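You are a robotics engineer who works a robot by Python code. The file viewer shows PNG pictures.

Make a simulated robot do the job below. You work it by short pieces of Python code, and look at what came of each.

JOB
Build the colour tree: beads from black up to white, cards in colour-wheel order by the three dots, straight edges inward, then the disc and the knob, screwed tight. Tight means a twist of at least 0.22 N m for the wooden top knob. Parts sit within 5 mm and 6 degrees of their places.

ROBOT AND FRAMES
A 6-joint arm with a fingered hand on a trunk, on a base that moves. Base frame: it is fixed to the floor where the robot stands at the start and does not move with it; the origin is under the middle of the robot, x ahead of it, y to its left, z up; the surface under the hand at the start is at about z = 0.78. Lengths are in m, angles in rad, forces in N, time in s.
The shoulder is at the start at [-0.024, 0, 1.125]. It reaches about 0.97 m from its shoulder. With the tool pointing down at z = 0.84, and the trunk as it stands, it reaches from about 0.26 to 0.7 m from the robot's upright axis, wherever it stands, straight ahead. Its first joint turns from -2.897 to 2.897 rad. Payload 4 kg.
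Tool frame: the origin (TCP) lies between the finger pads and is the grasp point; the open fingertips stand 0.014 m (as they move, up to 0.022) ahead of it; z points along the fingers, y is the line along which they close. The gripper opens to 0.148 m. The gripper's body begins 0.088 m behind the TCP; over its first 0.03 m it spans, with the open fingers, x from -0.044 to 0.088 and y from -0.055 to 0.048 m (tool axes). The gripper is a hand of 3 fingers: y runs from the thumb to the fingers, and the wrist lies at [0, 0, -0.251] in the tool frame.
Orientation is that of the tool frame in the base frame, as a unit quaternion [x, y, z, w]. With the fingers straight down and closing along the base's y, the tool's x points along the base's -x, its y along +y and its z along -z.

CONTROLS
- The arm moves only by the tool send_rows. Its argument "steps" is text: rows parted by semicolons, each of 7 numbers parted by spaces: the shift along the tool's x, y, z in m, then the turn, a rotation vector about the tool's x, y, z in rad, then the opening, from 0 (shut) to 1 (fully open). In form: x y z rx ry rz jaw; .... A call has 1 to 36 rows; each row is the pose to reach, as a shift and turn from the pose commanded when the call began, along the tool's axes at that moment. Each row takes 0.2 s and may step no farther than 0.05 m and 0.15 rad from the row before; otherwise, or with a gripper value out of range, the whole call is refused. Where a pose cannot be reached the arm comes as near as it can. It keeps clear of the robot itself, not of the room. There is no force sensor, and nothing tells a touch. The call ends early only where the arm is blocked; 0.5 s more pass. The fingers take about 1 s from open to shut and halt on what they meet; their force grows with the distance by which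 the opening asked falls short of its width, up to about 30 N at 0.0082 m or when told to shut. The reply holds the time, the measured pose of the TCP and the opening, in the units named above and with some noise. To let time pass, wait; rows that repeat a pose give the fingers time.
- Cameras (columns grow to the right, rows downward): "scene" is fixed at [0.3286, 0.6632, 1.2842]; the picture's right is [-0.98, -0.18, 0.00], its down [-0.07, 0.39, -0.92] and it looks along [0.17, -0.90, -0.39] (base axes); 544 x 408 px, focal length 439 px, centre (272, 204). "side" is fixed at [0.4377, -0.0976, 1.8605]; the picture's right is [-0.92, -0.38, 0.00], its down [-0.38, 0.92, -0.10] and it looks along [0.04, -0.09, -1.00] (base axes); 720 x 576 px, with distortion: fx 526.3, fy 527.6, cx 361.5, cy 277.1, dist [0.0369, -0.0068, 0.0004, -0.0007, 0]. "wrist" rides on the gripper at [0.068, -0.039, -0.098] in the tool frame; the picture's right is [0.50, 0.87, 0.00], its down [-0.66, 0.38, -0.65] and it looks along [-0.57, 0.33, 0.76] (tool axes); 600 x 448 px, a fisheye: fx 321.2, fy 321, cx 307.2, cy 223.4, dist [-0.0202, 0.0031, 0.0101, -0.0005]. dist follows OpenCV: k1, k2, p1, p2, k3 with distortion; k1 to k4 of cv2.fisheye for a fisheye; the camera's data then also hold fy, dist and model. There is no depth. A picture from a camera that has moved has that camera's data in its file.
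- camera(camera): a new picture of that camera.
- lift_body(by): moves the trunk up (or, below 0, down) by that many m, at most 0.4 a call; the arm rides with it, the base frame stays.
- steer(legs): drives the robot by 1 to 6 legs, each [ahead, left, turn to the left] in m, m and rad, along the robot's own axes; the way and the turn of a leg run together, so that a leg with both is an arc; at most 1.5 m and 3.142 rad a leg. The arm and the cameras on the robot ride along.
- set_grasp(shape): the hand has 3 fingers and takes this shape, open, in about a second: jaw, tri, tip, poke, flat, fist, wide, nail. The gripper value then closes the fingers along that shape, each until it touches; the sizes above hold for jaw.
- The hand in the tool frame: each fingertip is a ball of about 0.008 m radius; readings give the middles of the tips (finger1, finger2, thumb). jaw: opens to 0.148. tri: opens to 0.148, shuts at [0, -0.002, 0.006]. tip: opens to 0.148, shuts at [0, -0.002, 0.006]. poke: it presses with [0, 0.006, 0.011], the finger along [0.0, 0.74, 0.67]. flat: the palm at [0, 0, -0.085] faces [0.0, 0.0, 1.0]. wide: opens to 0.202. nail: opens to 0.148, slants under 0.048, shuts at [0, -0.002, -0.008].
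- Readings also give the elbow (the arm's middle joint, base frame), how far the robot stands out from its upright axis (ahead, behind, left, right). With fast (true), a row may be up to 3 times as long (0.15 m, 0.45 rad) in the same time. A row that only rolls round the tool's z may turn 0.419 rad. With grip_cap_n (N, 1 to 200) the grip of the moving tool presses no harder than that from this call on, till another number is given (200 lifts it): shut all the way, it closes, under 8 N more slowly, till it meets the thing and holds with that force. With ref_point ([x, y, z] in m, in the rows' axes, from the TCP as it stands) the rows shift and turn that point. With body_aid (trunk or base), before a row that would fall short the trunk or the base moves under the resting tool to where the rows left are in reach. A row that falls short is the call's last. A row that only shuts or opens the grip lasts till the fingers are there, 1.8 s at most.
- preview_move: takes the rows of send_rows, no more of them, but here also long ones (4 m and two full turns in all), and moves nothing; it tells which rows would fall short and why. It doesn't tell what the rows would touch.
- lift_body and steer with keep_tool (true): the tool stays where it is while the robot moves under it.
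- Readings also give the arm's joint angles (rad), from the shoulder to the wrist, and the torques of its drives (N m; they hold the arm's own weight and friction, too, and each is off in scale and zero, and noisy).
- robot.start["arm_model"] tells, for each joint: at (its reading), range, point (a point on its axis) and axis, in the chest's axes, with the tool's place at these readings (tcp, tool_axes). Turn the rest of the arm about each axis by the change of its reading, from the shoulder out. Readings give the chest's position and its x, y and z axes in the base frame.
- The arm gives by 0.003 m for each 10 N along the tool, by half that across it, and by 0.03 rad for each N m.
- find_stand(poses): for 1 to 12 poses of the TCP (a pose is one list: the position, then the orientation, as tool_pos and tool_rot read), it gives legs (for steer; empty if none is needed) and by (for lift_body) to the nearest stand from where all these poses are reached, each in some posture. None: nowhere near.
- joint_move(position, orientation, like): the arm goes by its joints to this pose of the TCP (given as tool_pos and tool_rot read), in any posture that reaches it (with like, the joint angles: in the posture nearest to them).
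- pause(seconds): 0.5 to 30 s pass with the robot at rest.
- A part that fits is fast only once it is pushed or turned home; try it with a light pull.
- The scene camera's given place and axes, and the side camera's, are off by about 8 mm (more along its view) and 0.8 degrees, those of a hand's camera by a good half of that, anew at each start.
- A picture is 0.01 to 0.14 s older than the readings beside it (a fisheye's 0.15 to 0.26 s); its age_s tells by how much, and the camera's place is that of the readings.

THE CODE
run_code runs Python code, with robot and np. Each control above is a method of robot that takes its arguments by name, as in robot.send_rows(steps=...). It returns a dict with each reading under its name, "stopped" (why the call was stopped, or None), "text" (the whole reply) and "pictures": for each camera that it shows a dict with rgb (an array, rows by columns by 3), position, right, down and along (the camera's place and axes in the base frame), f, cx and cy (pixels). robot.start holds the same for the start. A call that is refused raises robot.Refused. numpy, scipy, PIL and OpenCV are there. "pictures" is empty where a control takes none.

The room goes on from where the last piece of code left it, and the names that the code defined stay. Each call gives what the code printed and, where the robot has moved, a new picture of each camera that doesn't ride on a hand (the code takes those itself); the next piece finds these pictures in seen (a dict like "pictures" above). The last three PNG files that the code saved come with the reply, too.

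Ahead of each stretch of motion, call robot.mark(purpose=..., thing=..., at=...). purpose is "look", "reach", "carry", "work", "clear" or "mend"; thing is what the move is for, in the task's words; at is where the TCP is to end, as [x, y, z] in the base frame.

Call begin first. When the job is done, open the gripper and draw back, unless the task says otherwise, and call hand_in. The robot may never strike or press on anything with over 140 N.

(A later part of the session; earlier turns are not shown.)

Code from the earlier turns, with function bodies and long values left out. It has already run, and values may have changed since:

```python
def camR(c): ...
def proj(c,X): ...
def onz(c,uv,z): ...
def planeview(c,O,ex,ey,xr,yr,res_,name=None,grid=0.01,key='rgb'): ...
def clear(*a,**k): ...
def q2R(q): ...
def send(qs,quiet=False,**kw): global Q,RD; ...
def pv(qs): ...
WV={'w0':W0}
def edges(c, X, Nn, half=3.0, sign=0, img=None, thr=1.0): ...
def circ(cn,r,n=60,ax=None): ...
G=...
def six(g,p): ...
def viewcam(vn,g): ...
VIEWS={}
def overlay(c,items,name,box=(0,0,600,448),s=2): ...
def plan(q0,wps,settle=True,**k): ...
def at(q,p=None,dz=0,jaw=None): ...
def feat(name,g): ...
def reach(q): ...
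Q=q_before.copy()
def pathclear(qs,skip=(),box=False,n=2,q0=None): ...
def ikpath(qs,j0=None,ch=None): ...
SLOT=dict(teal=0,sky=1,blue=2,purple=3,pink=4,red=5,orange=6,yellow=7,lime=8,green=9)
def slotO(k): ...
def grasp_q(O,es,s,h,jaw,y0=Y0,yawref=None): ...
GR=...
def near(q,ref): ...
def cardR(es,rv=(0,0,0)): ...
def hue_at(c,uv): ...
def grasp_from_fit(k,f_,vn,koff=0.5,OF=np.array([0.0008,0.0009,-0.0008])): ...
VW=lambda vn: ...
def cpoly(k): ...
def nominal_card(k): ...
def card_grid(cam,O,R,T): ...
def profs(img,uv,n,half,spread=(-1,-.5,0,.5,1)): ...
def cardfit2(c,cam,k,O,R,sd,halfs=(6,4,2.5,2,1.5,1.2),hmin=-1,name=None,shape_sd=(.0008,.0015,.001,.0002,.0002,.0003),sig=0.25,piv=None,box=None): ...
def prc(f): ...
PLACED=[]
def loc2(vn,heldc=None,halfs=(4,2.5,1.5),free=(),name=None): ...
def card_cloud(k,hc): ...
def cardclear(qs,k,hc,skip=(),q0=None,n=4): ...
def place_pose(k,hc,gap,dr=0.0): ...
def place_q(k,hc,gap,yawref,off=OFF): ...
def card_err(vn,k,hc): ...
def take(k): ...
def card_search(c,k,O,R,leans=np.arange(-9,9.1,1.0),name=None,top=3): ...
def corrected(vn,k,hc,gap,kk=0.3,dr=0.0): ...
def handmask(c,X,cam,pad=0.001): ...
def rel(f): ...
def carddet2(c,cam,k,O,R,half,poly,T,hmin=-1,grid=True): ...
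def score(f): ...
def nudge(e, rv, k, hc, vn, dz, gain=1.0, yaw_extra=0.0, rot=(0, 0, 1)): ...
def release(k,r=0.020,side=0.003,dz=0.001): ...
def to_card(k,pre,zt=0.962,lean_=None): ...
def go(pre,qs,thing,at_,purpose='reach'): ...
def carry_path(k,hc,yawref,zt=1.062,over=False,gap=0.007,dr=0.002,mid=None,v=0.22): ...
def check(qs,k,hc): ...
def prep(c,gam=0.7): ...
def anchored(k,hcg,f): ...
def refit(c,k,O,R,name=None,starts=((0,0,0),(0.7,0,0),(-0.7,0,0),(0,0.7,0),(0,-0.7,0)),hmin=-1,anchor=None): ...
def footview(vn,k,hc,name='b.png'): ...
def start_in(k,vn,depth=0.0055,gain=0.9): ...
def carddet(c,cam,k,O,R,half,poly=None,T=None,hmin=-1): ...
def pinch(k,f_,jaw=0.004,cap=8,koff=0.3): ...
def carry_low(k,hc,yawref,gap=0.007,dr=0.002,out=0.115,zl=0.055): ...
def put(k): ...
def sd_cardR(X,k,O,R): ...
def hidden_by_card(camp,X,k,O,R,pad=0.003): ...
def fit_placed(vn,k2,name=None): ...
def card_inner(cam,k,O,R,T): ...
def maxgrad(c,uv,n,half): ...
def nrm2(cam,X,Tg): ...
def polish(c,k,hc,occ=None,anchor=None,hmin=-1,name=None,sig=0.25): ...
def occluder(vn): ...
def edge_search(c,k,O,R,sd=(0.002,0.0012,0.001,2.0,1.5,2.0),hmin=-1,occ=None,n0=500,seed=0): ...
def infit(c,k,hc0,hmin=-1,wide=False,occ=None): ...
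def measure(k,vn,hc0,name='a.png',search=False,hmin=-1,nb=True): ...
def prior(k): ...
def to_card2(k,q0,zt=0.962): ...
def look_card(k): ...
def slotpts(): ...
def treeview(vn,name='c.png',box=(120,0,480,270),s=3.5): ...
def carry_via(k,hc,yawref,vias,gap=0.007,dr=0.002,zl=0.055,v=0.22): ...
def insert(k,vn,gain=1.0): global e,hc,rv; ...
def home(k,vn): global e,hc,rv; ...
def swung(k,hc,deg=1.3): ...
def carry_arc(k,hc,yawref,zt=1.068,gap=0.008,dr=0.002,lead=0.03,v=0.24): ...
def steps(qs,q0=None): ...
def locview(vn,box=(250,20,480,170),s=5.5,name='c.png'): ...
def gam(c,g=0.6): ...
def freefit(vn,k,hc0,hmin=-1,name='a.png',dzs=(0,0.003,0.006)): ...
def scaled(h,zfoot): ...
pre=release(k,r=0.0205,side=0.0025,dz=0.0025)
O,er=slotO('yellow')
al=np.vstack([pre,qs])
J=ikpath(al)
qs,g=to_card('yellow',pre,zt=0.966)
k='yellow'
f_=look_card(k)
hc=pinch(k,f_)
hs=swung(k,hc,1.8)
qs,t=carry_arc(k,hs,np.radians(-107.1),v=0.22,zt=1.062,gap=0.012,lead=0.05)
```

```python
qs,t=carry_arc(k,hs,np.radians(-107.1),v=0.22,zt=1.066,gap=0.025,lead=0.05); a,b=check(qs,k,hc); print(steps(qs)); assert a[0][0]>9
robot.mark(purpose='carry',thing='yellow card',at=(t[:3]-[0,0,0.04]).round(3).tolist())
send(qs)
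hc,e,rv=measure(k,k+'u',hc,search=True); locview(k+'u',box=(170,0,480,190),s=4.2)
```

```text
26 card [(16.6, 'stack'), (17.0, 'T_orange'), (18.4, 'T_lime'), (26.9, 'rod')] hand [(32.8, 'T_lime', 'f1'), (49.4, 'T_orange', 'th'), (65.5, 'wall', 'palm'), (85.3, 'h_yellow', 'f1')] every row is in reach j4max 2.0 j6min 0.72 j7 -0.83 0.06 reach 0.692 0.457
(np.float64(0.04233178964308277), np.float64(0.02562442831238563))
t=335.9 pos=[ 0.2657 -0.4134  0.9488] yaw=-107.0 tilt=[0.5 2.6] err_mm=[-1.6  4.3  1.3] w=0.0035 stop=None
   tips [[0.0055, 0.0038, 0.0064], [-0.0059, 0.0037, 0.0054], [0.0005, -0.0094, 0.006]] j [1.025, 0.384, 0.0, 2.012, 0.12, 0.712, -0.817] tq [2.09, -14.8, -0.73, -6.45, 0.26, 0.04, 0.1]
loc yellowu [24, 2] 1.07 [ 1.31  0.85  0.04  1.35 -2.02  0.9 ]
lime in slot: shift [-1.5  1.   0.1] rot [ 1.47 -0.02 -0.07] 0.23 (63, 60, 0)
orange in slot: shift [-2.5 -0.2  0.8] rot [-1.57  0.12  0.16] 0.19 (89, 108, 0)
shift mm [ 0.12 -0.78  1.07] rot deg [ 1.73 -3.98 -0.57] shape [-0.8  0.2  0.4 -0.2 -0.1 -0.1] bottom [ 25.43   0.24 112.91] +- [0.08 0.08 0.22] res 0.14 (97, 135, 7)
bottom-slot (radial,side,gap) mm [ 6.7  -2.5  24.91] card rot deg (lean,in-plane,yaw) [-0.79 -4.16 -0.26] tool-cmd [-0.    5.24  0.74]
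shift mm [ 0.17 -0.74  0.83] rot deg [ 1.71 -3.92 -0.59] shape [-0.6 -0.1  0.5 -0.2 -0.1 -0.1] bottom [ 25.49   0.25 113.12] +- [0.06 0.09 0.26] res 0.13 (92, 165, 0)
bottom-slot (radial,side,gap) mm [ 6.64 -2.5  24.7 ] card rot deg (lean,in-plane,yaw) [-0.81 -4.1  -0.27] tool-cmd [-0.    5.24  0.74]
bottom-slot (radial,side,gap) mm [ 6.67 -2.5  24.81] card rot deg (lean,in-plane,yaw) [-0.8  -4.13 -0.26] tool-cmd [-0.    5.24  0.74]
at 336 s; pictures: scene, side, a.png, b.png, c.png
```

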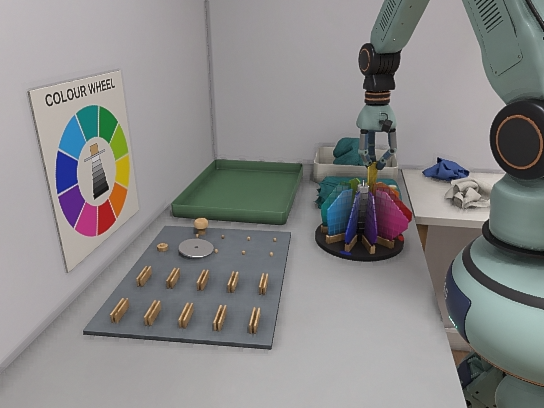

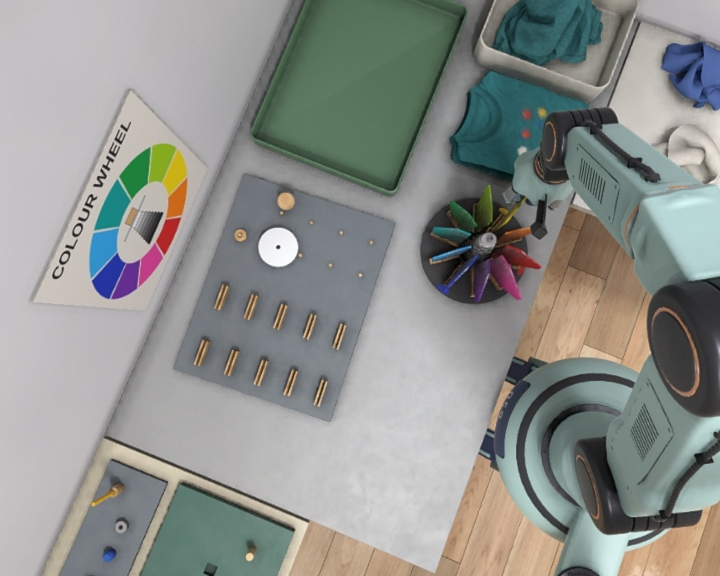

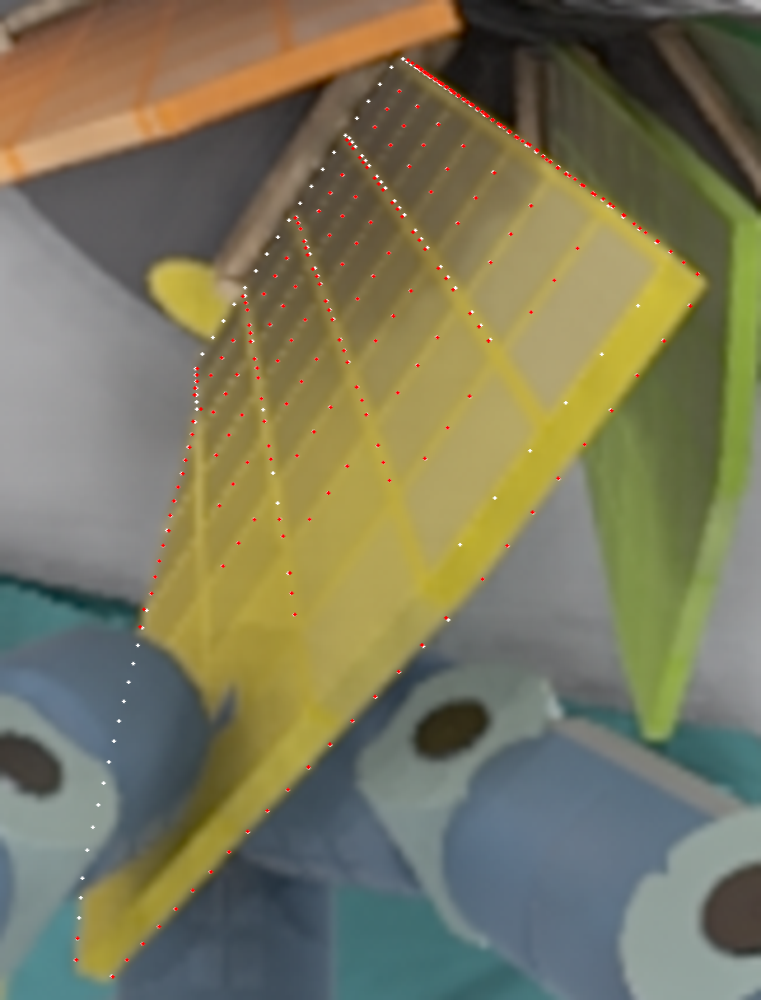

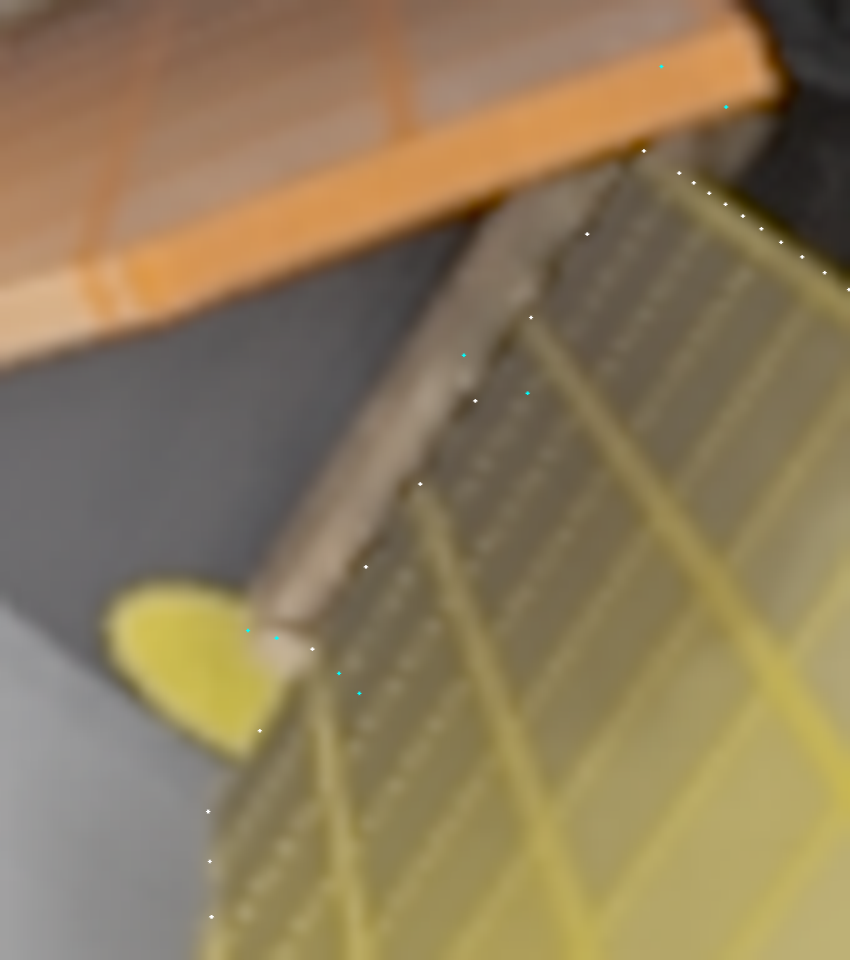

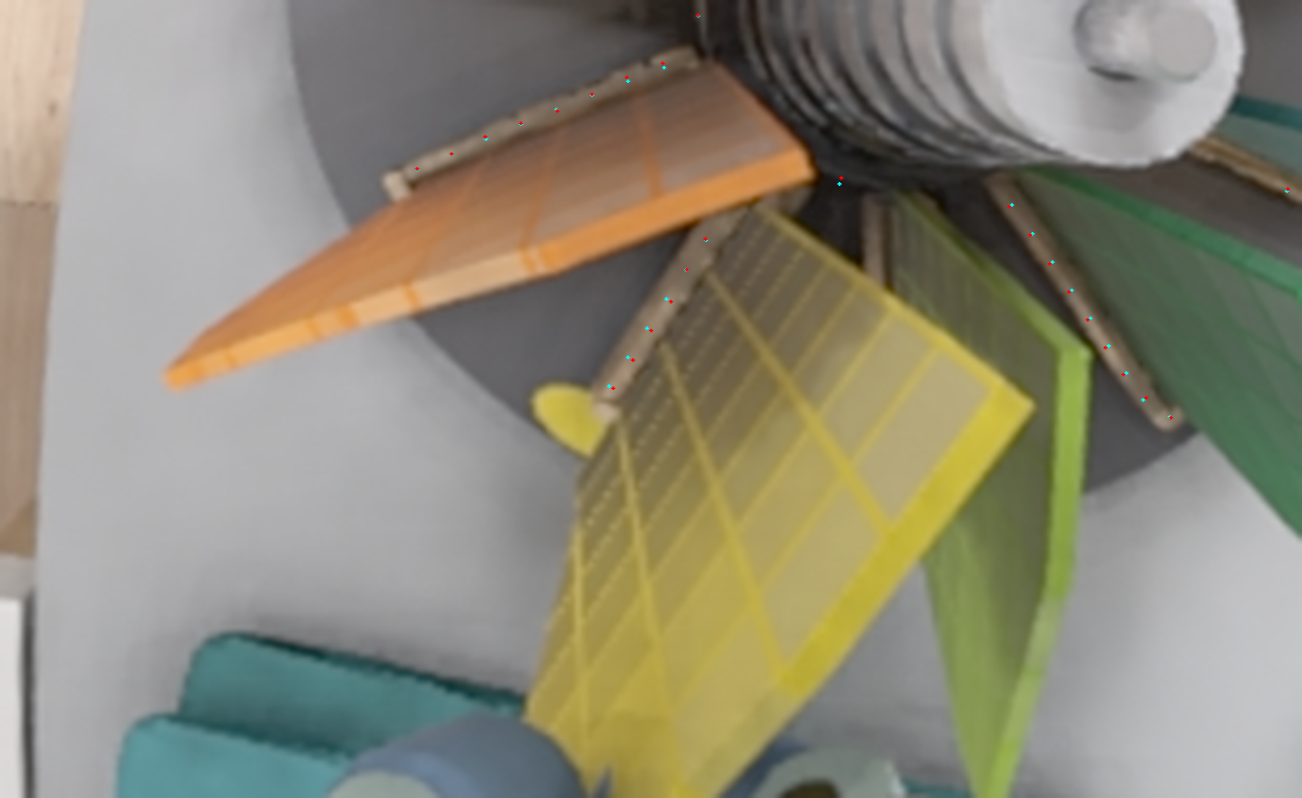

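```python
vs=[v for v in VIEWS if v[:-1] in SLOT and v[-1] in 'uv']; print(vs)
for v in ('redu','orangeu'):
    planeview({**viewcam(v,G),'rgb':gam(WV[v])},[G['tx'],G['ty'],0.7925],[1,0,0],[0,1,0],(-0.12,0.12),(-0.12,0.12),0.00025,name={'redu':'a.png','orangeu':'b.png'}[v],grid=0.02)
```

```text
['limeu', 'limev', 'greenu', 'greenv', 'tealu', 'tealv', 'skyu', 'skyv', 'blueu', 'bluev', 'purpleu', 'purplev', 'pinku', 'pinkv', 'redu', 'redv', 'orangeu', 'orangev', 'yellowu']
at 336 s; pictures: a.png, b.png
```

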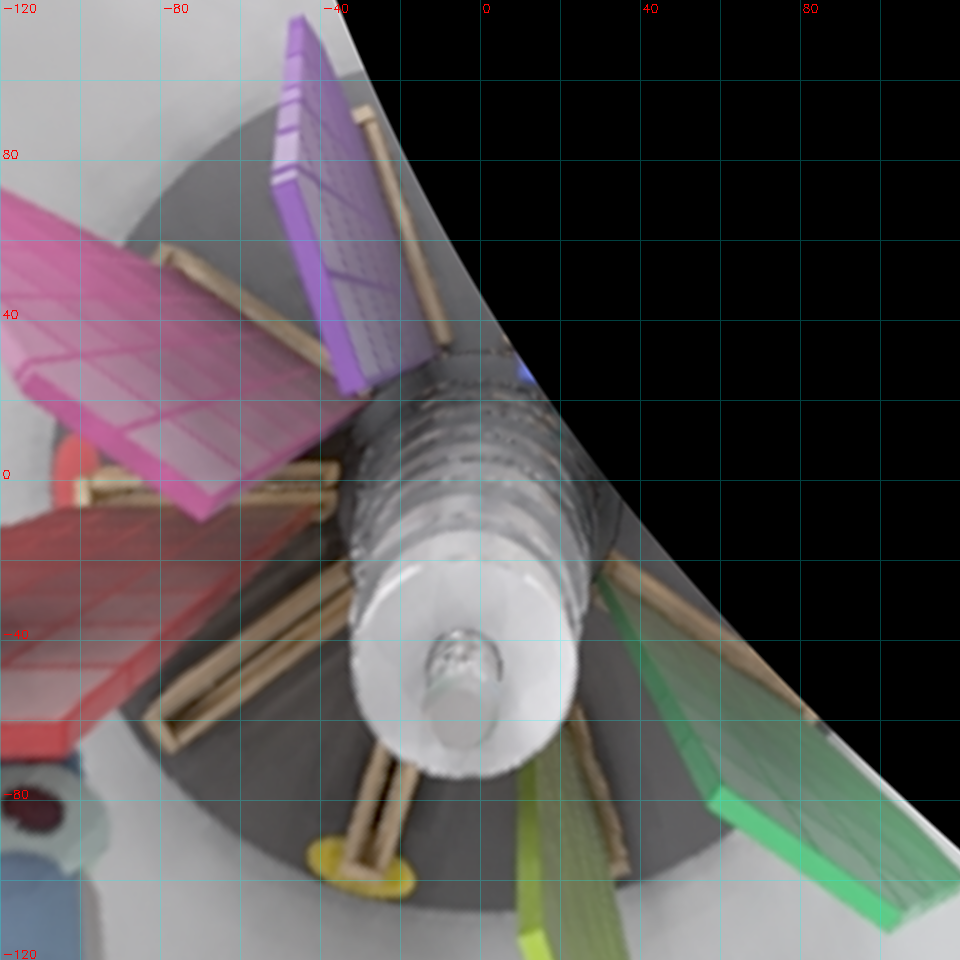

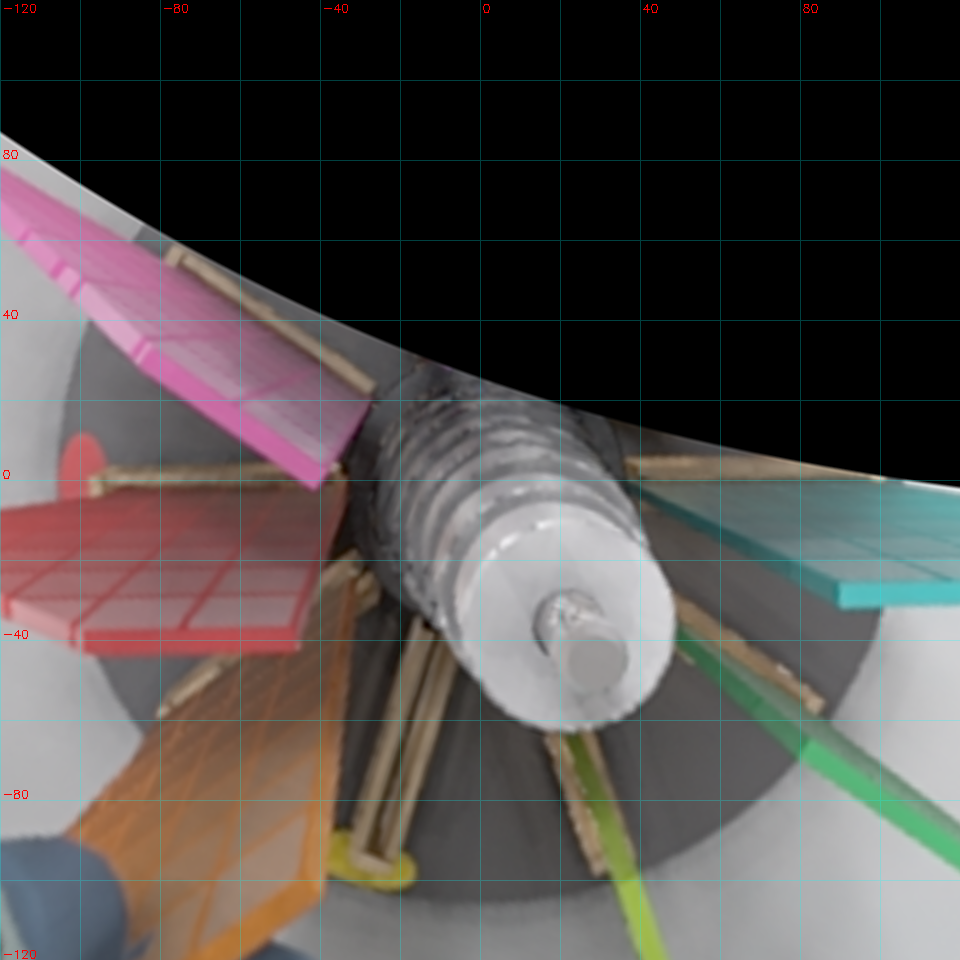

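```python
from scipy.optimize import least_squares
from scipy.ndimage import map_coordinates
def colat(c,uv): return np.stack([map_coordinates(c['rgbf'][...,i],[uv[:,1],uv[:,0]],order=1,mode='nearest') for i in range(3)],1)
def rimdet(c,cam,par,half=3.0,n=180):
    X,N=circ([par[0],par[1],par[2]],par[3],n); uv=proj(cam,X); nn=proj(cam,X+N*1e-4)-uv; nn/=np.linalg.norm(nn,axis=1)[:,None]
    cc_=dict(cam); cc_['rgb']=c['rgb']; cc_['rgbf']=c['rgbf']; g_=c['rgbf'].mean(2)
    e_,st,ok=edges(cc_,X,N,half,1,img=g_,thr=6)
    tg=proj(cam,X+np.cross(N,[0,0,1])*1e-4)-uv; tg/=np.linalg.norm(tg,axis=1)[:,None]; n_=np.c_[-tg[:,1],tg[:,0]]
    for d,dark in ((-2.5,True),(-5,True),(2.5,False),(5,False)):
        col=colat(c,e_+nn*d); sat=(col.max(1)-col.min(1))/col.mean(1); ok&=(sat<0.13)&((col.mean(1)<95) if dark else (col.mean(1)>95))
    ok&=((X-cam['position'])@camR(cam)[2]>0.02)&(((cam['position']-X)*N).sum(1)<-0.004)
    return np.where(ok)[0],e_[ok],n_[ok]
def dotX(par,n=40):
    a=G['tth']+7*np.pi/5; er=np.array([np.cos(a),np.sin(a),0]); nn=np.array([-er[1],er[0],0]); t=np.linspace(0,2*np.pi,n,endpoint=False)
    X=np.array([G['tx'],G['ty'],par[0]])+er*(par[1]+par[3]*np.cos(t))[:,None]+nn*(par[2]+par[4]*np.sin(t))[:,None]
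    N=er*(np.cos(t)/par[3])[:,None]+nn*(np.sin(t)/par[4])[:,None]; return X,N/np.linalg.norm(N,axis=1)[:,None]
def dotdet(c,cam,par,half=2.5):
    X,N=dotX(par); uv=proj(cam,X); nn=proj(cam,X+N*1e-4)-uv; nn/=np.linalg.norm(nn,axis=1)[:,None]; f=c['rgbf']; y_=(f[...,0]+f[...,1])/2-f[...,2]
    e_,st,ok=edges(cam,X,N,half,-1,img=y_,thr=6)
    tg=proj(cam,X+np.cross(N,[0,0,1])*1e-4)-uv; tg/=np.linalg.norm(tg,axis=1)[:,None]; n_=np.c_[-tg[:,1],tg[:,0]]
    ci=colat(c,e_-nn*1.8); co=colat(c,e_+nn*3); ok&=((ci[:,:2].mean(1)-ci[:,2])>45)&(np.abs(ci[:,0]-ci[:,1])<0.2*ci[:,0])&((co[:,:2].mean(1)-co[:,2])<14)
    return np.where(ok)[0],e_[ok],n_[ok]
vs=[v for v in VIEWS if v[:-1] in SLOT and v[-1] in 'uvwx' and not v.startswith('yellow')]
RIM=np.array([G['tx'],G['ty'],0.795,0.105])
for h_ in (4,2.5,2):
    D={v:rimdet(WV[v],viewcam(v,G),RIM,h_) for v in vs}; cams={v:viewcam(v,G) for v in vs}
    fr=lambda p:np.concatenate([((proj(cams[v],circ(p[:3],p[3],180)[0][D[v][0]])-D[v][1])*D[v][2]).sum(1) for v in vs if len(D[v][0])])
    s_=least_squares(fr,RIM,loss='cauchy',f_scale=0.5,x_scale=1e-3); RIM=s_.x
print(RIM.round(4),np.median(np.abs(s_.fun)),len(s_.fun),[len(D[v][0]) for v in vs])
DOT=np.array([RIM[2],0.0995,0,0.006,0.0138])
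for h_ in (3,2,2):
    D={v:dotdet(WV[v],cams[v],DOT,h_) for v in vs}
    fr=lambda p:np.concatenate([((proj(cams[v],dotX(p)[0][D[v][0]])-D[v][1])*D[v][2]).sum(1) for v in vs if len(D[v][0])]+[[(p[0]-RIM[2])/0.0005]])
    s_=least_squares(fr,DOT,loss='cauchy',f_scale=0.5,x_scale=1e-3); DOT=s_.x
print(DOT.round(4),np.median(np.abs(s_.fun)),len(s_.fun),[(v,len(D[v][0])) for v in vs if len(D[v][0])])
```

```text
[ 0.2928 -0.3227  0.7916  0.1081] 0.24421501735073398 1134 [60, 59, 59, 59, 50, 48, 50, 27, 24, 21, 23, 27, 30, 42, 44, 43, 48, 46, 43, 42, 31, 35, 37, 22, 21, 21, 19, 16, 31, 29, 27]
[0.7924 0.1012 0.0001 0.0064 0.0136] 0.136335511152045 603 [('limeu', 33), ('limev', 33), ('limew', 33), ('limex', 33), ('greenu', 33), ('greenv', 33), ('greenw', 33), ('purpleu', 16), ('purplev', 18), ('purplex', 20), ('purplew', 20), ('pinku', 32), ('pinkv', 34), ('pinkw', 34), ('redu', 33), ('redv', 32), ('redx', 33), ('redw', 33), ('orangeu', 18), ('orangev', 16), ('orangex', 16), ('orangew', 16)]
at 336 s; pictures: none, as the robot has not moved
```

```python
def loc3(vn,name='c.png',wr=0.5):
    c=WV[vn]; keys=[vn+'_'+n for n in 'xyzabc']; sd=np.array([.0008,.0008,.0005,.002,.002,.002]); x=np.array([G[k_] for k_ in keys]); obs=VIEWS[vn]['obs']
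    def cam_(x): g=dict(G); g.update(zip(keys,x)); return viewcam(vn,g)
    XR=circ(RIM[:3],RIM[3],180)[0]; XD=dotX(DOT)[0]
    for h_ in (3.5,2.5,2):
        cam=cam_(x); R_=rimdet(c,cam,RIM,h_); D_=dotdet(c,cam,DOT,h_)
        def fr(x,split=False):
            cam=cam_(x); a=((proj(cam,XR[R_[0]])-R_[1])*R_[2]).sum(1)/0.45; b=((proj(cam,XD[D_[0]])-D_[1])*D_[2]).sum(1)/0.35
            s=[((proj(cam,feat(f,G)[0][i])-e_)*n).sum(1)/0.7*wr for f,i,e_,n in obs]
            return [a,b]+s if split else np.concatenate([a,b]+s+[x/sd])
        x=least_squares(fr,x,loss='soft_l1',x_scale=1e-3).x
    G.update(zip(keys,x)); print('loc3',vn,[(len(r),round(float(np.median(np.abs(r))),2)) for r in fr(x,True) if len(r)],(x*1000).round(2)); cam=cam_(x)
    if name:
        it=[(proj(cam,XR[R_[0]]),(0,255,255)),(R_[1],(255,0,0)),(proj(cam,XD),(0,255,255)),(D_[1],(255,0,0))]
        for f,i,e_,n in obs: it+=[(proj(cam,feat(f,G)[0][i]),(0,255,255)),(e_,(255,0,0))]
        overlay({'rgb':gam(c)},it,name,(210,0,500,180),4.4)
loc3('yellowu'); e,rv=card_err('yellowu',k,hc)
for v,kk in (('orangex','orange'),('redx','red'),('pinkv','pink')):
    old=six(G,v+'_').copy(); cam0=viewcam(v,G); loc3(v,name=None); O,er=slotO(kk); P_=np.r_[O[:2]+er[:2]*0.028,G['zs']]
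    print(v,'change at the foot',(cardR(er).T@(onz(viewcam(v,G),proj(cam0,P_),G['zs']).ravel()-P_)*1000).round(2))
```

```text
loc3 yellowu [(28, 0.26), (18, 0.09), (24, 0.57), (2, 0.79)] [ 0.55  0.28  0.19 -0.86 -0.24  0.13]
bottom-slot (radial,side,gap) mm [ 8.03 -3.32 25.03] card rot deg (lean,in-plane,yaw) [-0.86 -4.28 -0.31] tool-cmd [-1.01  4.43  1.03]
loc3 orangex [(30, 0.27), (16, 0.18), (46, 0.35), (3, 0.38)] [ 1.07  0.19 -0.34  0.35 -0.35  0.28]
orangex change at the foot [-0.05  0.02  0.  ]
loc3 redx [(21, 0.27), (33, 0.02), (51, 0.34), (4, 0.94)] [-0.26 -0.88 -1.63  0.81 -0.27  0.04]
redx change at the foot [-0.4  -0.24  0.  ]
loc3 pinkv [(34, 0.25), (34, 0.04), (56, 0.26), (6, 0.32)] [ 0.74 -1.06 -0.64 -0.8  -0.36  3.16]
pinkv change at the foot [-0.06  0.21  0.  ]
at 336 s; pictures: c.png
```

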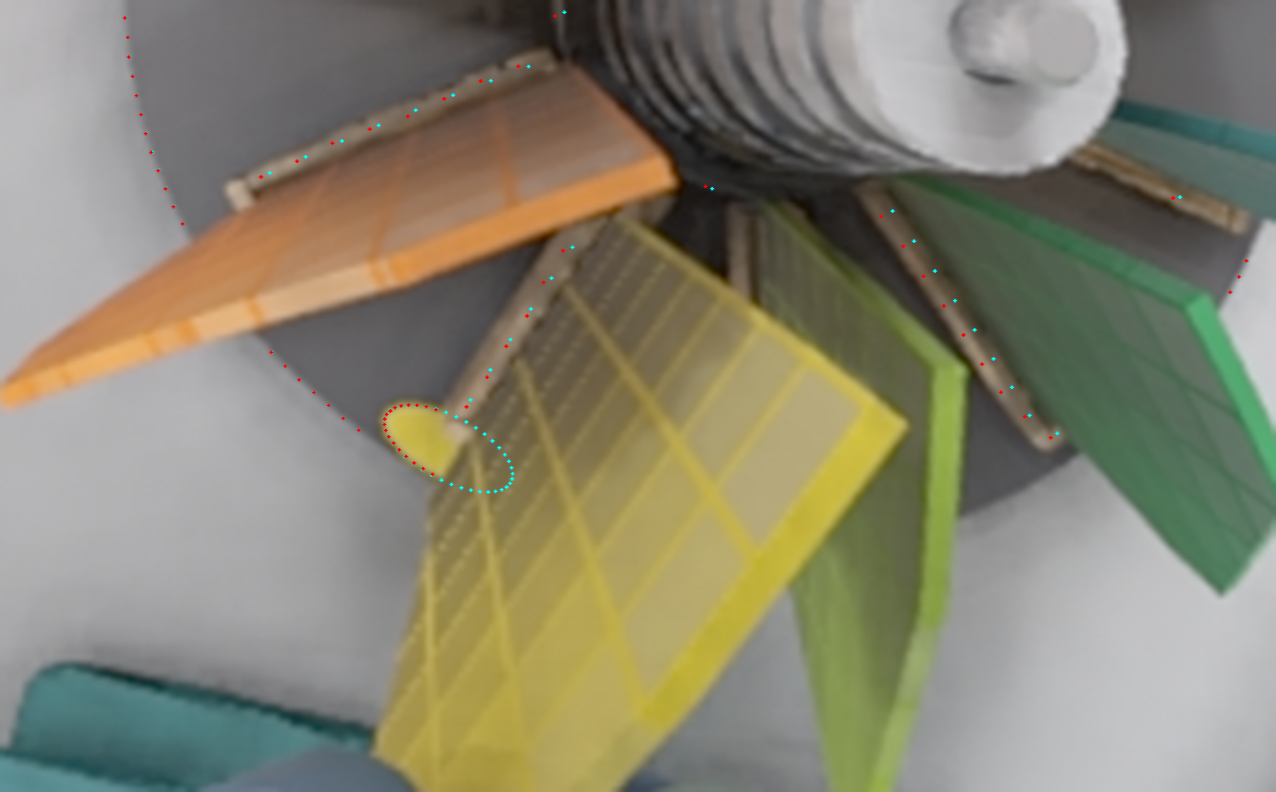

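```python
_loc2=loc2
def loc2(vn,*a,**kw):
    r=_loc2(vn,*a,**kw); loc3(vn); return r
t=corrected(k+'u',k,hc,0.0055,kk=0.15,dr=0.0005); print(((t-Q)[:3]*1000).round(2),np.degrees((t-Q)[3:6]).round(2))
qs=plan(Q,[t],v=0.03,w=0.2); print(cardclear(qs,k,hc),pathclear(qs)); tz=at(t,dz=-0.023); print(clear(tz[:3]+[-0.001,0.004,0.001],q2R(tz),0.0085,n=3))
send(qs)
hc,e,rv=measure(k,k+'v',hc,nb=False,search=True)
```

```text
[  1.23  -0.83 -21.48] [ 0.41  3.83 -2.07]
[(3.2, 'slots'), (8.8, 'stack'), (15.4, 'T_lime'), (16.9, 'T_orange')] [(20.3, 'T_lime', 'f1'), (40.3, 'T_orange', 'th')]
[(7.7, 'T_lime', 'f1'), (29.1, 'T_orange', 'th'), (40.6, 'T_green', 'f1')]
t=337.2 pos=[ 0.2682 -0.4141  0.927 ] yaw=-107.0 tilt=[4.1 0.6] err_mm=[-0.4  4.5  1. ] w=0.0035 stop=None
   tips [[0.0055, 0.0038, 0.0064], [-0.0059, 0.0037, 0.0054], [0.0005, -0.0094, 0.006]] j [1.049, 0.45, 0.0, 1.984, 0.213, 0.721, -0.92] tq [2.61, -16.95, -0.85, -5.13, 0.26, 0.1, 0.11]
loc yellowv [17, 2] 0.43 [ 1.34  0.36 -0.    0.54 -1.72  1.02]
loc3 yellowv [(25, 0.03), (21, 0.07), (17, 1.07), (2, 1.17)] [ 0.19 -0.3   0.46 -2.23  0.14  0.99]
shift mm [ 0.12 -0.78  1.04] rot deg [ 1.7  -4.12 -0.58] shape [-0.3  0.3  0.2 -0.2 -0.  -0.1] bottom [ 25.17   0.21 113.  ] +- [0.08 0.08 0.22] res 0.16 (90, 137, 10)
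bottom-slot (radial,side,gap) mm [1.71 0.51 6.1 ] card rot deg (lean,in-plane,yaw) [-0.12 -0.48 -0.36] tool-cmd [-0.33  3.47  1.65]
shift mm [ 0.18 -0.73  0.75] rot deg [ 1.7  -4.05 -0.61] shape [-0.3 -0.4  0.4 -0.2 -0.2 -0.1] bottom [ 25.24   0.26 113.26] +- [0.06 0.09 0.25] res 0.13 (90, 170, 0)
bottom-slot (radial,side,gap) mm [1.62 0.56 5.85] card rot deg (lean,in-plane,yaw) [-0.13 -0.41 -0.38] tool-cmd [-0.33  3.47  1.65]
bottom-slot (radial,side,gap) mm [1.66 0.53 5.97] card rot deg (lean,in-plane,yaw) [-0.12 -0.45 -0.37] tool-cmd [-0.33  3.47  1.65]
at 337 s; pictures: scene, side, c.png, a.png, b.png
```

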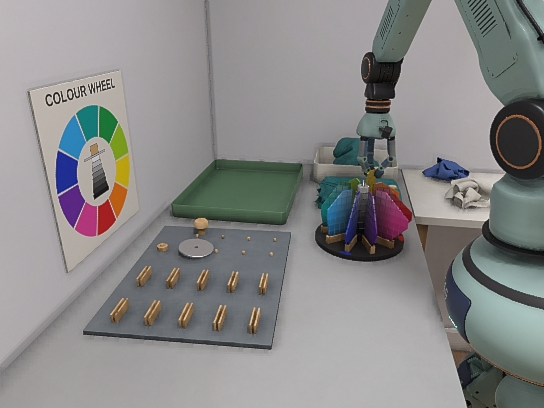

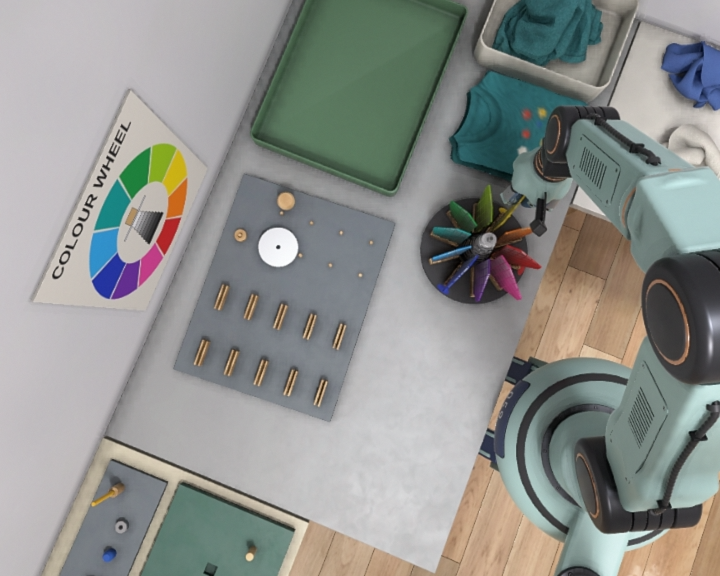

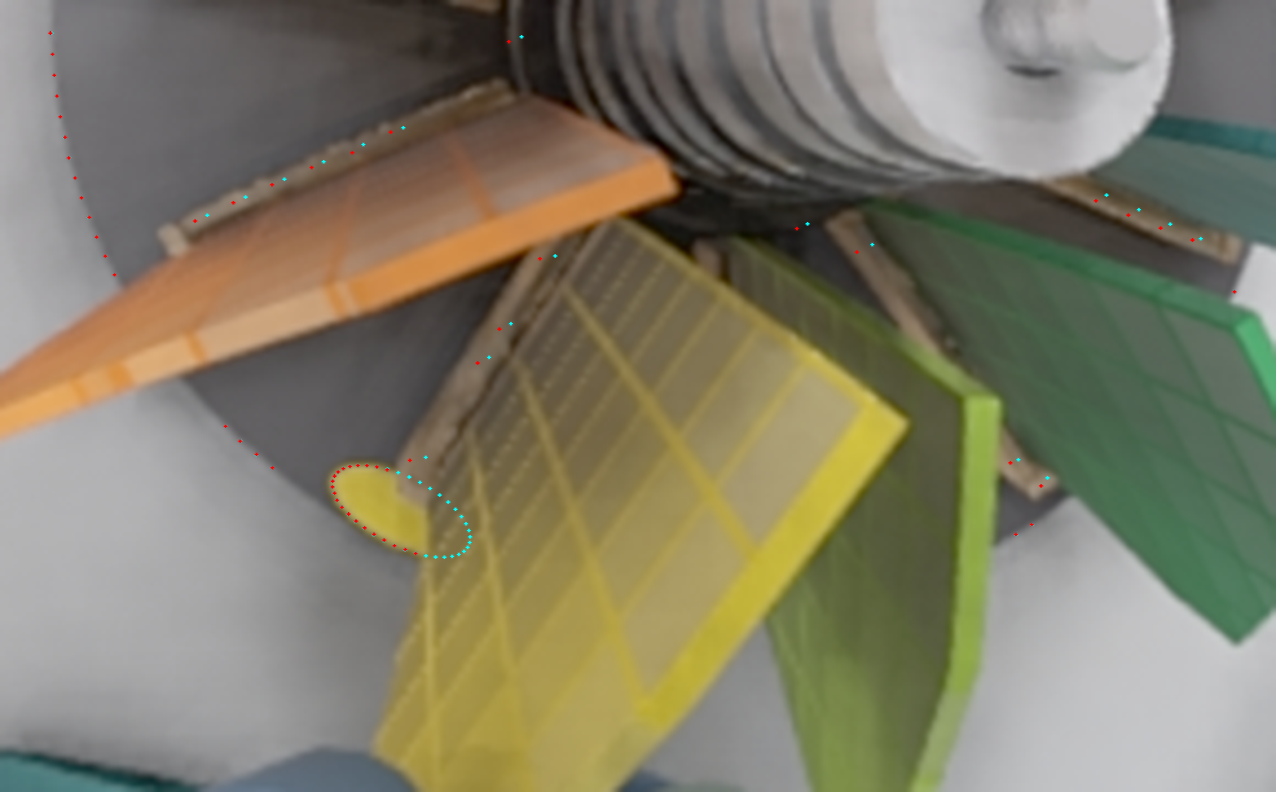

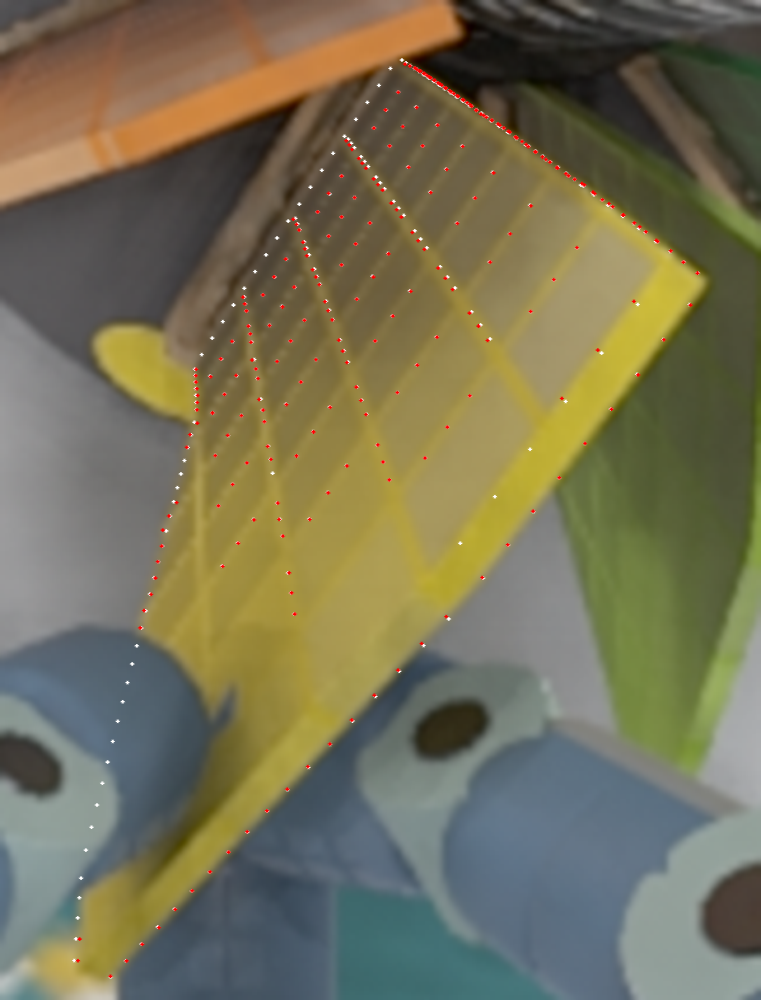

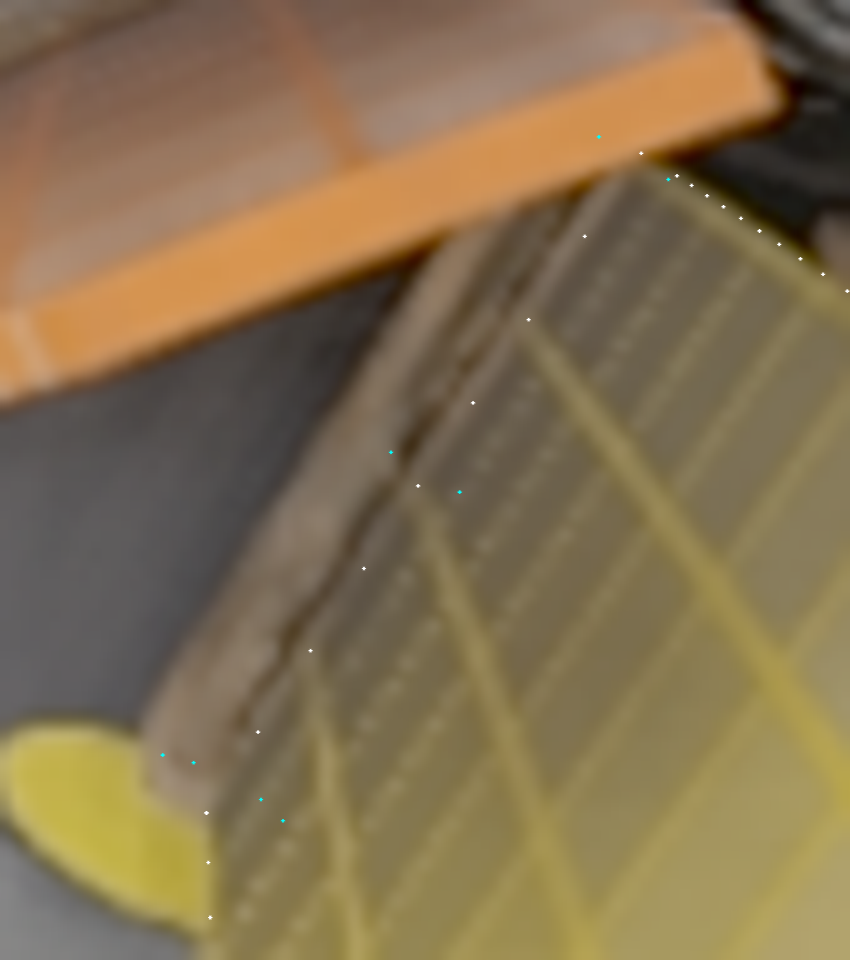

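```python
e2=e+[-0.0002,0.0003,0]
a=nudge(e2,rv,k,hc,k+'v',0.0017,gain=0.85); print(((a-Q)[:3]*1000).round(2)); send(plan(Q,[a],v=0.02))
hc,e,rv=measure(k,k+'x',hc,nb=False)
```

```text
[-0.1   1.36 -1.7 ]
t=337.6 pos=[ 0.2672 -0.4155  0.9247] yaw=-106.5 tilt=[4.1 0.8] err_mm=[-1.3  1.7  0.4] w=0.0035 stop=None
   tips [[0.0055, 0.0038, 0.0064], [-0.0059, 0.0037, 0.0054], [0.0005, -0.0094, 0.006]] j [1.049, 0.452, 0.0, 1.99, 0.213, 0.714, -0.929] tq [2.55, -16.46, -0.72, -5.41, 0.17, 0.12, 0.04]
loc yellowx [14, 2] 0.77 [ 1.52  0.85  0.24  1.05 -2.4  -0.34]
loc3 yellowx [(27, 0.03), (21, 0.36), (14, 0.7), (2, 1.19)] [ 0.43  0.48  1.54 -0.08 -3.11 -5.44]
shift mm [ 0.13 -0.73  0.97] rot deg [ 1.66 -4.18 -0.58] shape [-0.6  0.2  0.3 -0.2 -0.  -0.1] bottom [ 25.04   0.17 113.11] +- [0.07 0.08 0.23] res 0.17 (94, 136, 13)
bottom-slot (radial,side,gap) mm [1.51 0.15 4.66] card rot deg (lean,in-plane,yaw) [-0.05 -0.46 -0.19] tool-cmd [-0.62  2.4   1.99]
shift mm [ 0.17 -0.7   0.77] rot deg [ 1.68 -4.11 -0.56] shape [-0.7 -0.3  0.4 -0.2 -0.2 -0.1] bottom [ 25.14   0.23 113.27] +- [0.07 0.09 0.26] res 0.13 (92, 168, 0)
bottom-slot (radial,side,gap) mm [1.41 0.21 4.5 ] card rot deg (lean,in-plane,yaw) [-0.03 -0.39 -0.18] tool-cmd [-0.62  2.4   1.99]
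bottom-slot (radial,side,gap) mm [1.46 0.18 4.58] card rot deg (lean,in-plane,yaw) [-0.04 -0.42 -0.19] tool-cmd [-0.62  2.4   1.99]
at 338 s; pictures: scene, side, c.png, a.png, b.png
```

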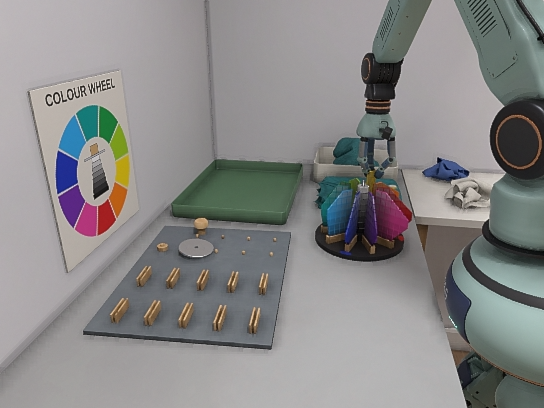

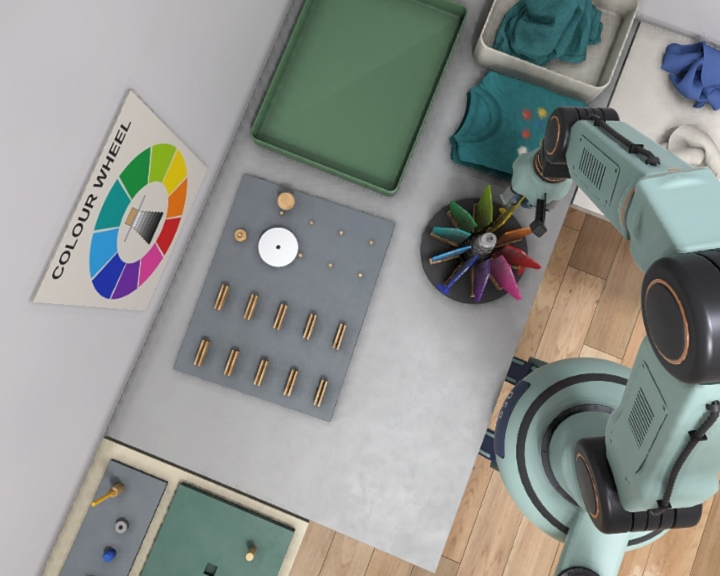

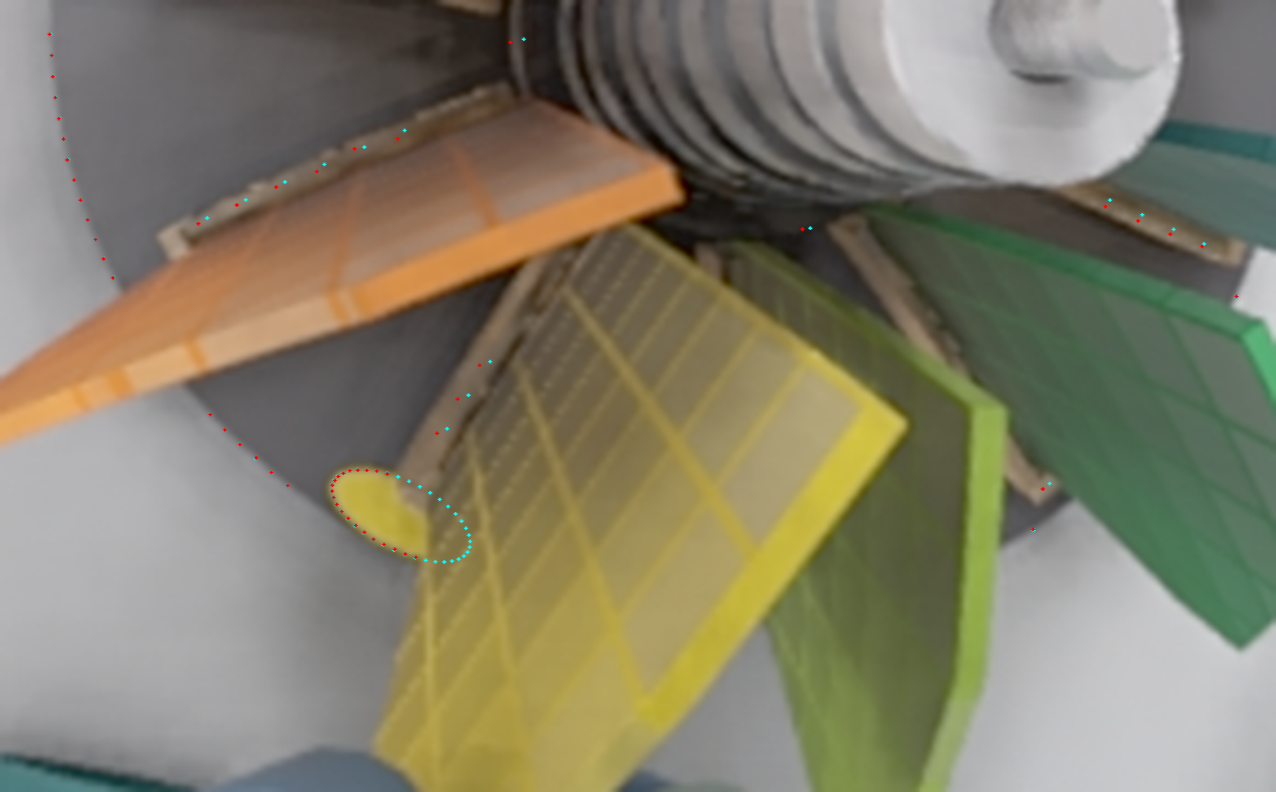

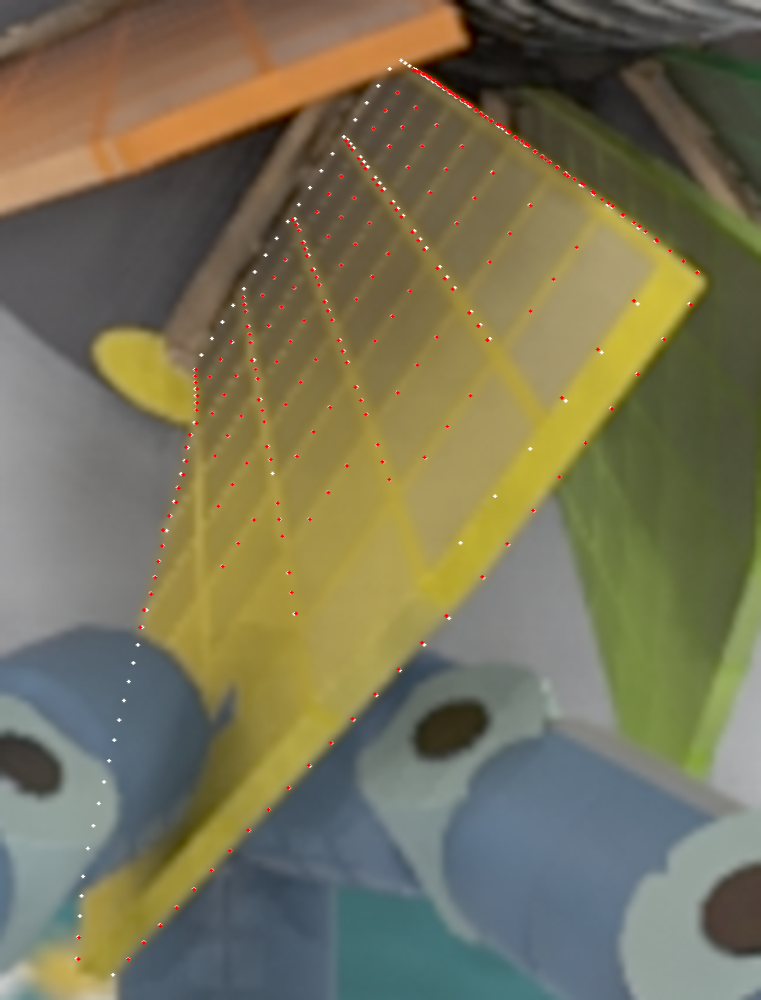

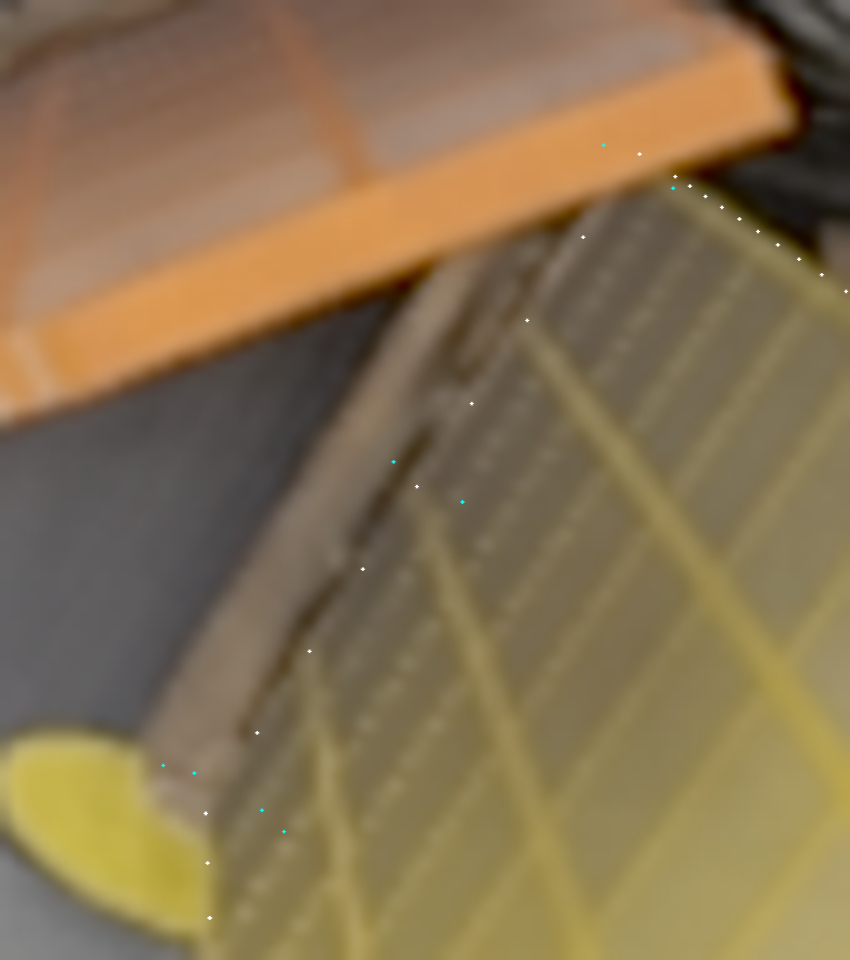

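```python
h0=hc
a=nudge(e,rv,k,hc,k+'x',0.0005,gain=0.72); send([(Q+a)/2,a]+[at(a,dz=-0.008*f) for f in (0.15,0.35,0.65,0.97,1)])
hc,e,rv=measure(k,k+'w',hc,hmin=0.008,nb=False); print('moved in hand',((hc['O']-h0['O'])*1000).round(2))
```

```text
t=339.1 pos=[ 0.2662 -0.4135  0.9175] yaw=-106.5 tilt=[4.1 0.8] err_mm=[-2.6  2.7  1.7] w=0.0035 stop=None
   tips [[0.0055, 0.0038, 0.0064], [-0.0059, 0.0037, 0.0054], [0.0005, -0.0094, 0.006]] j [1.047, 0.469, 0.0, 1.993, 0.218, 0.693, -0.934] tq [2.95, -16.41, -1.11, -5.37, 0.24, 0.04, -0.03]
loc yelloww [7, 0] 0.22 [ 0.68  0.06  0.01  0.09 -0.95  0.61]
loc3 yelloww [(24, 0.27), (20, 0.31), (7, 0.05)] [ 0.62  0.    0.47 -0.15 -1.37  0.17]
shift mm [ 0.14 -0.71  0.96] rot deg [ 1.94 -4.35 -0.66] shape [-0.6  0.1  0.2 -0.1 -0.  -0.1] bottom [ 24.7    0.76 113.17] +- [0.09 0.09 0.23] res 0.09 (71, 125, 0)
bottom-slot (radial,side,gap) mm [ 0.82 -0.41 -4.1 ] card rot deg (lean,in-plane,yaw) [ 0.14 -0.64  0.05] tool-cmd [-1.35  2.62  1.82]
shift mm [ 0.16 -0.73  0.84] rot deg [ 1.96 -4.25 -0.67] shape [-0.5 -0.   0.4 -0.1 -0.  -0.1] bottom [ 24.87   0.78 113.24] +- [0.09 0.1  0.26] res 0.13 (75, 154, 0)
bottom-slot (radial,side,gap) mm [ 0.64 -0.39 -4.16] card rot deg (lean,in-plane,yaw) [ 0.16 -0.54  0.03] tool-cmd [-1.35  2.62  1.82]
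bottom-slot (radial,side,gap) mm [ 0.73 -0.4  -4.13] card rot deg (lean,in-plane,yaw) [ 0.15 -0.59  0.04] tool-cmd [-1.35  2.62  1.82]
moved in hand [-0.31  0.62  0.09]
at 339 s; pictures: scene, side, c.png, a.png, b.png
```

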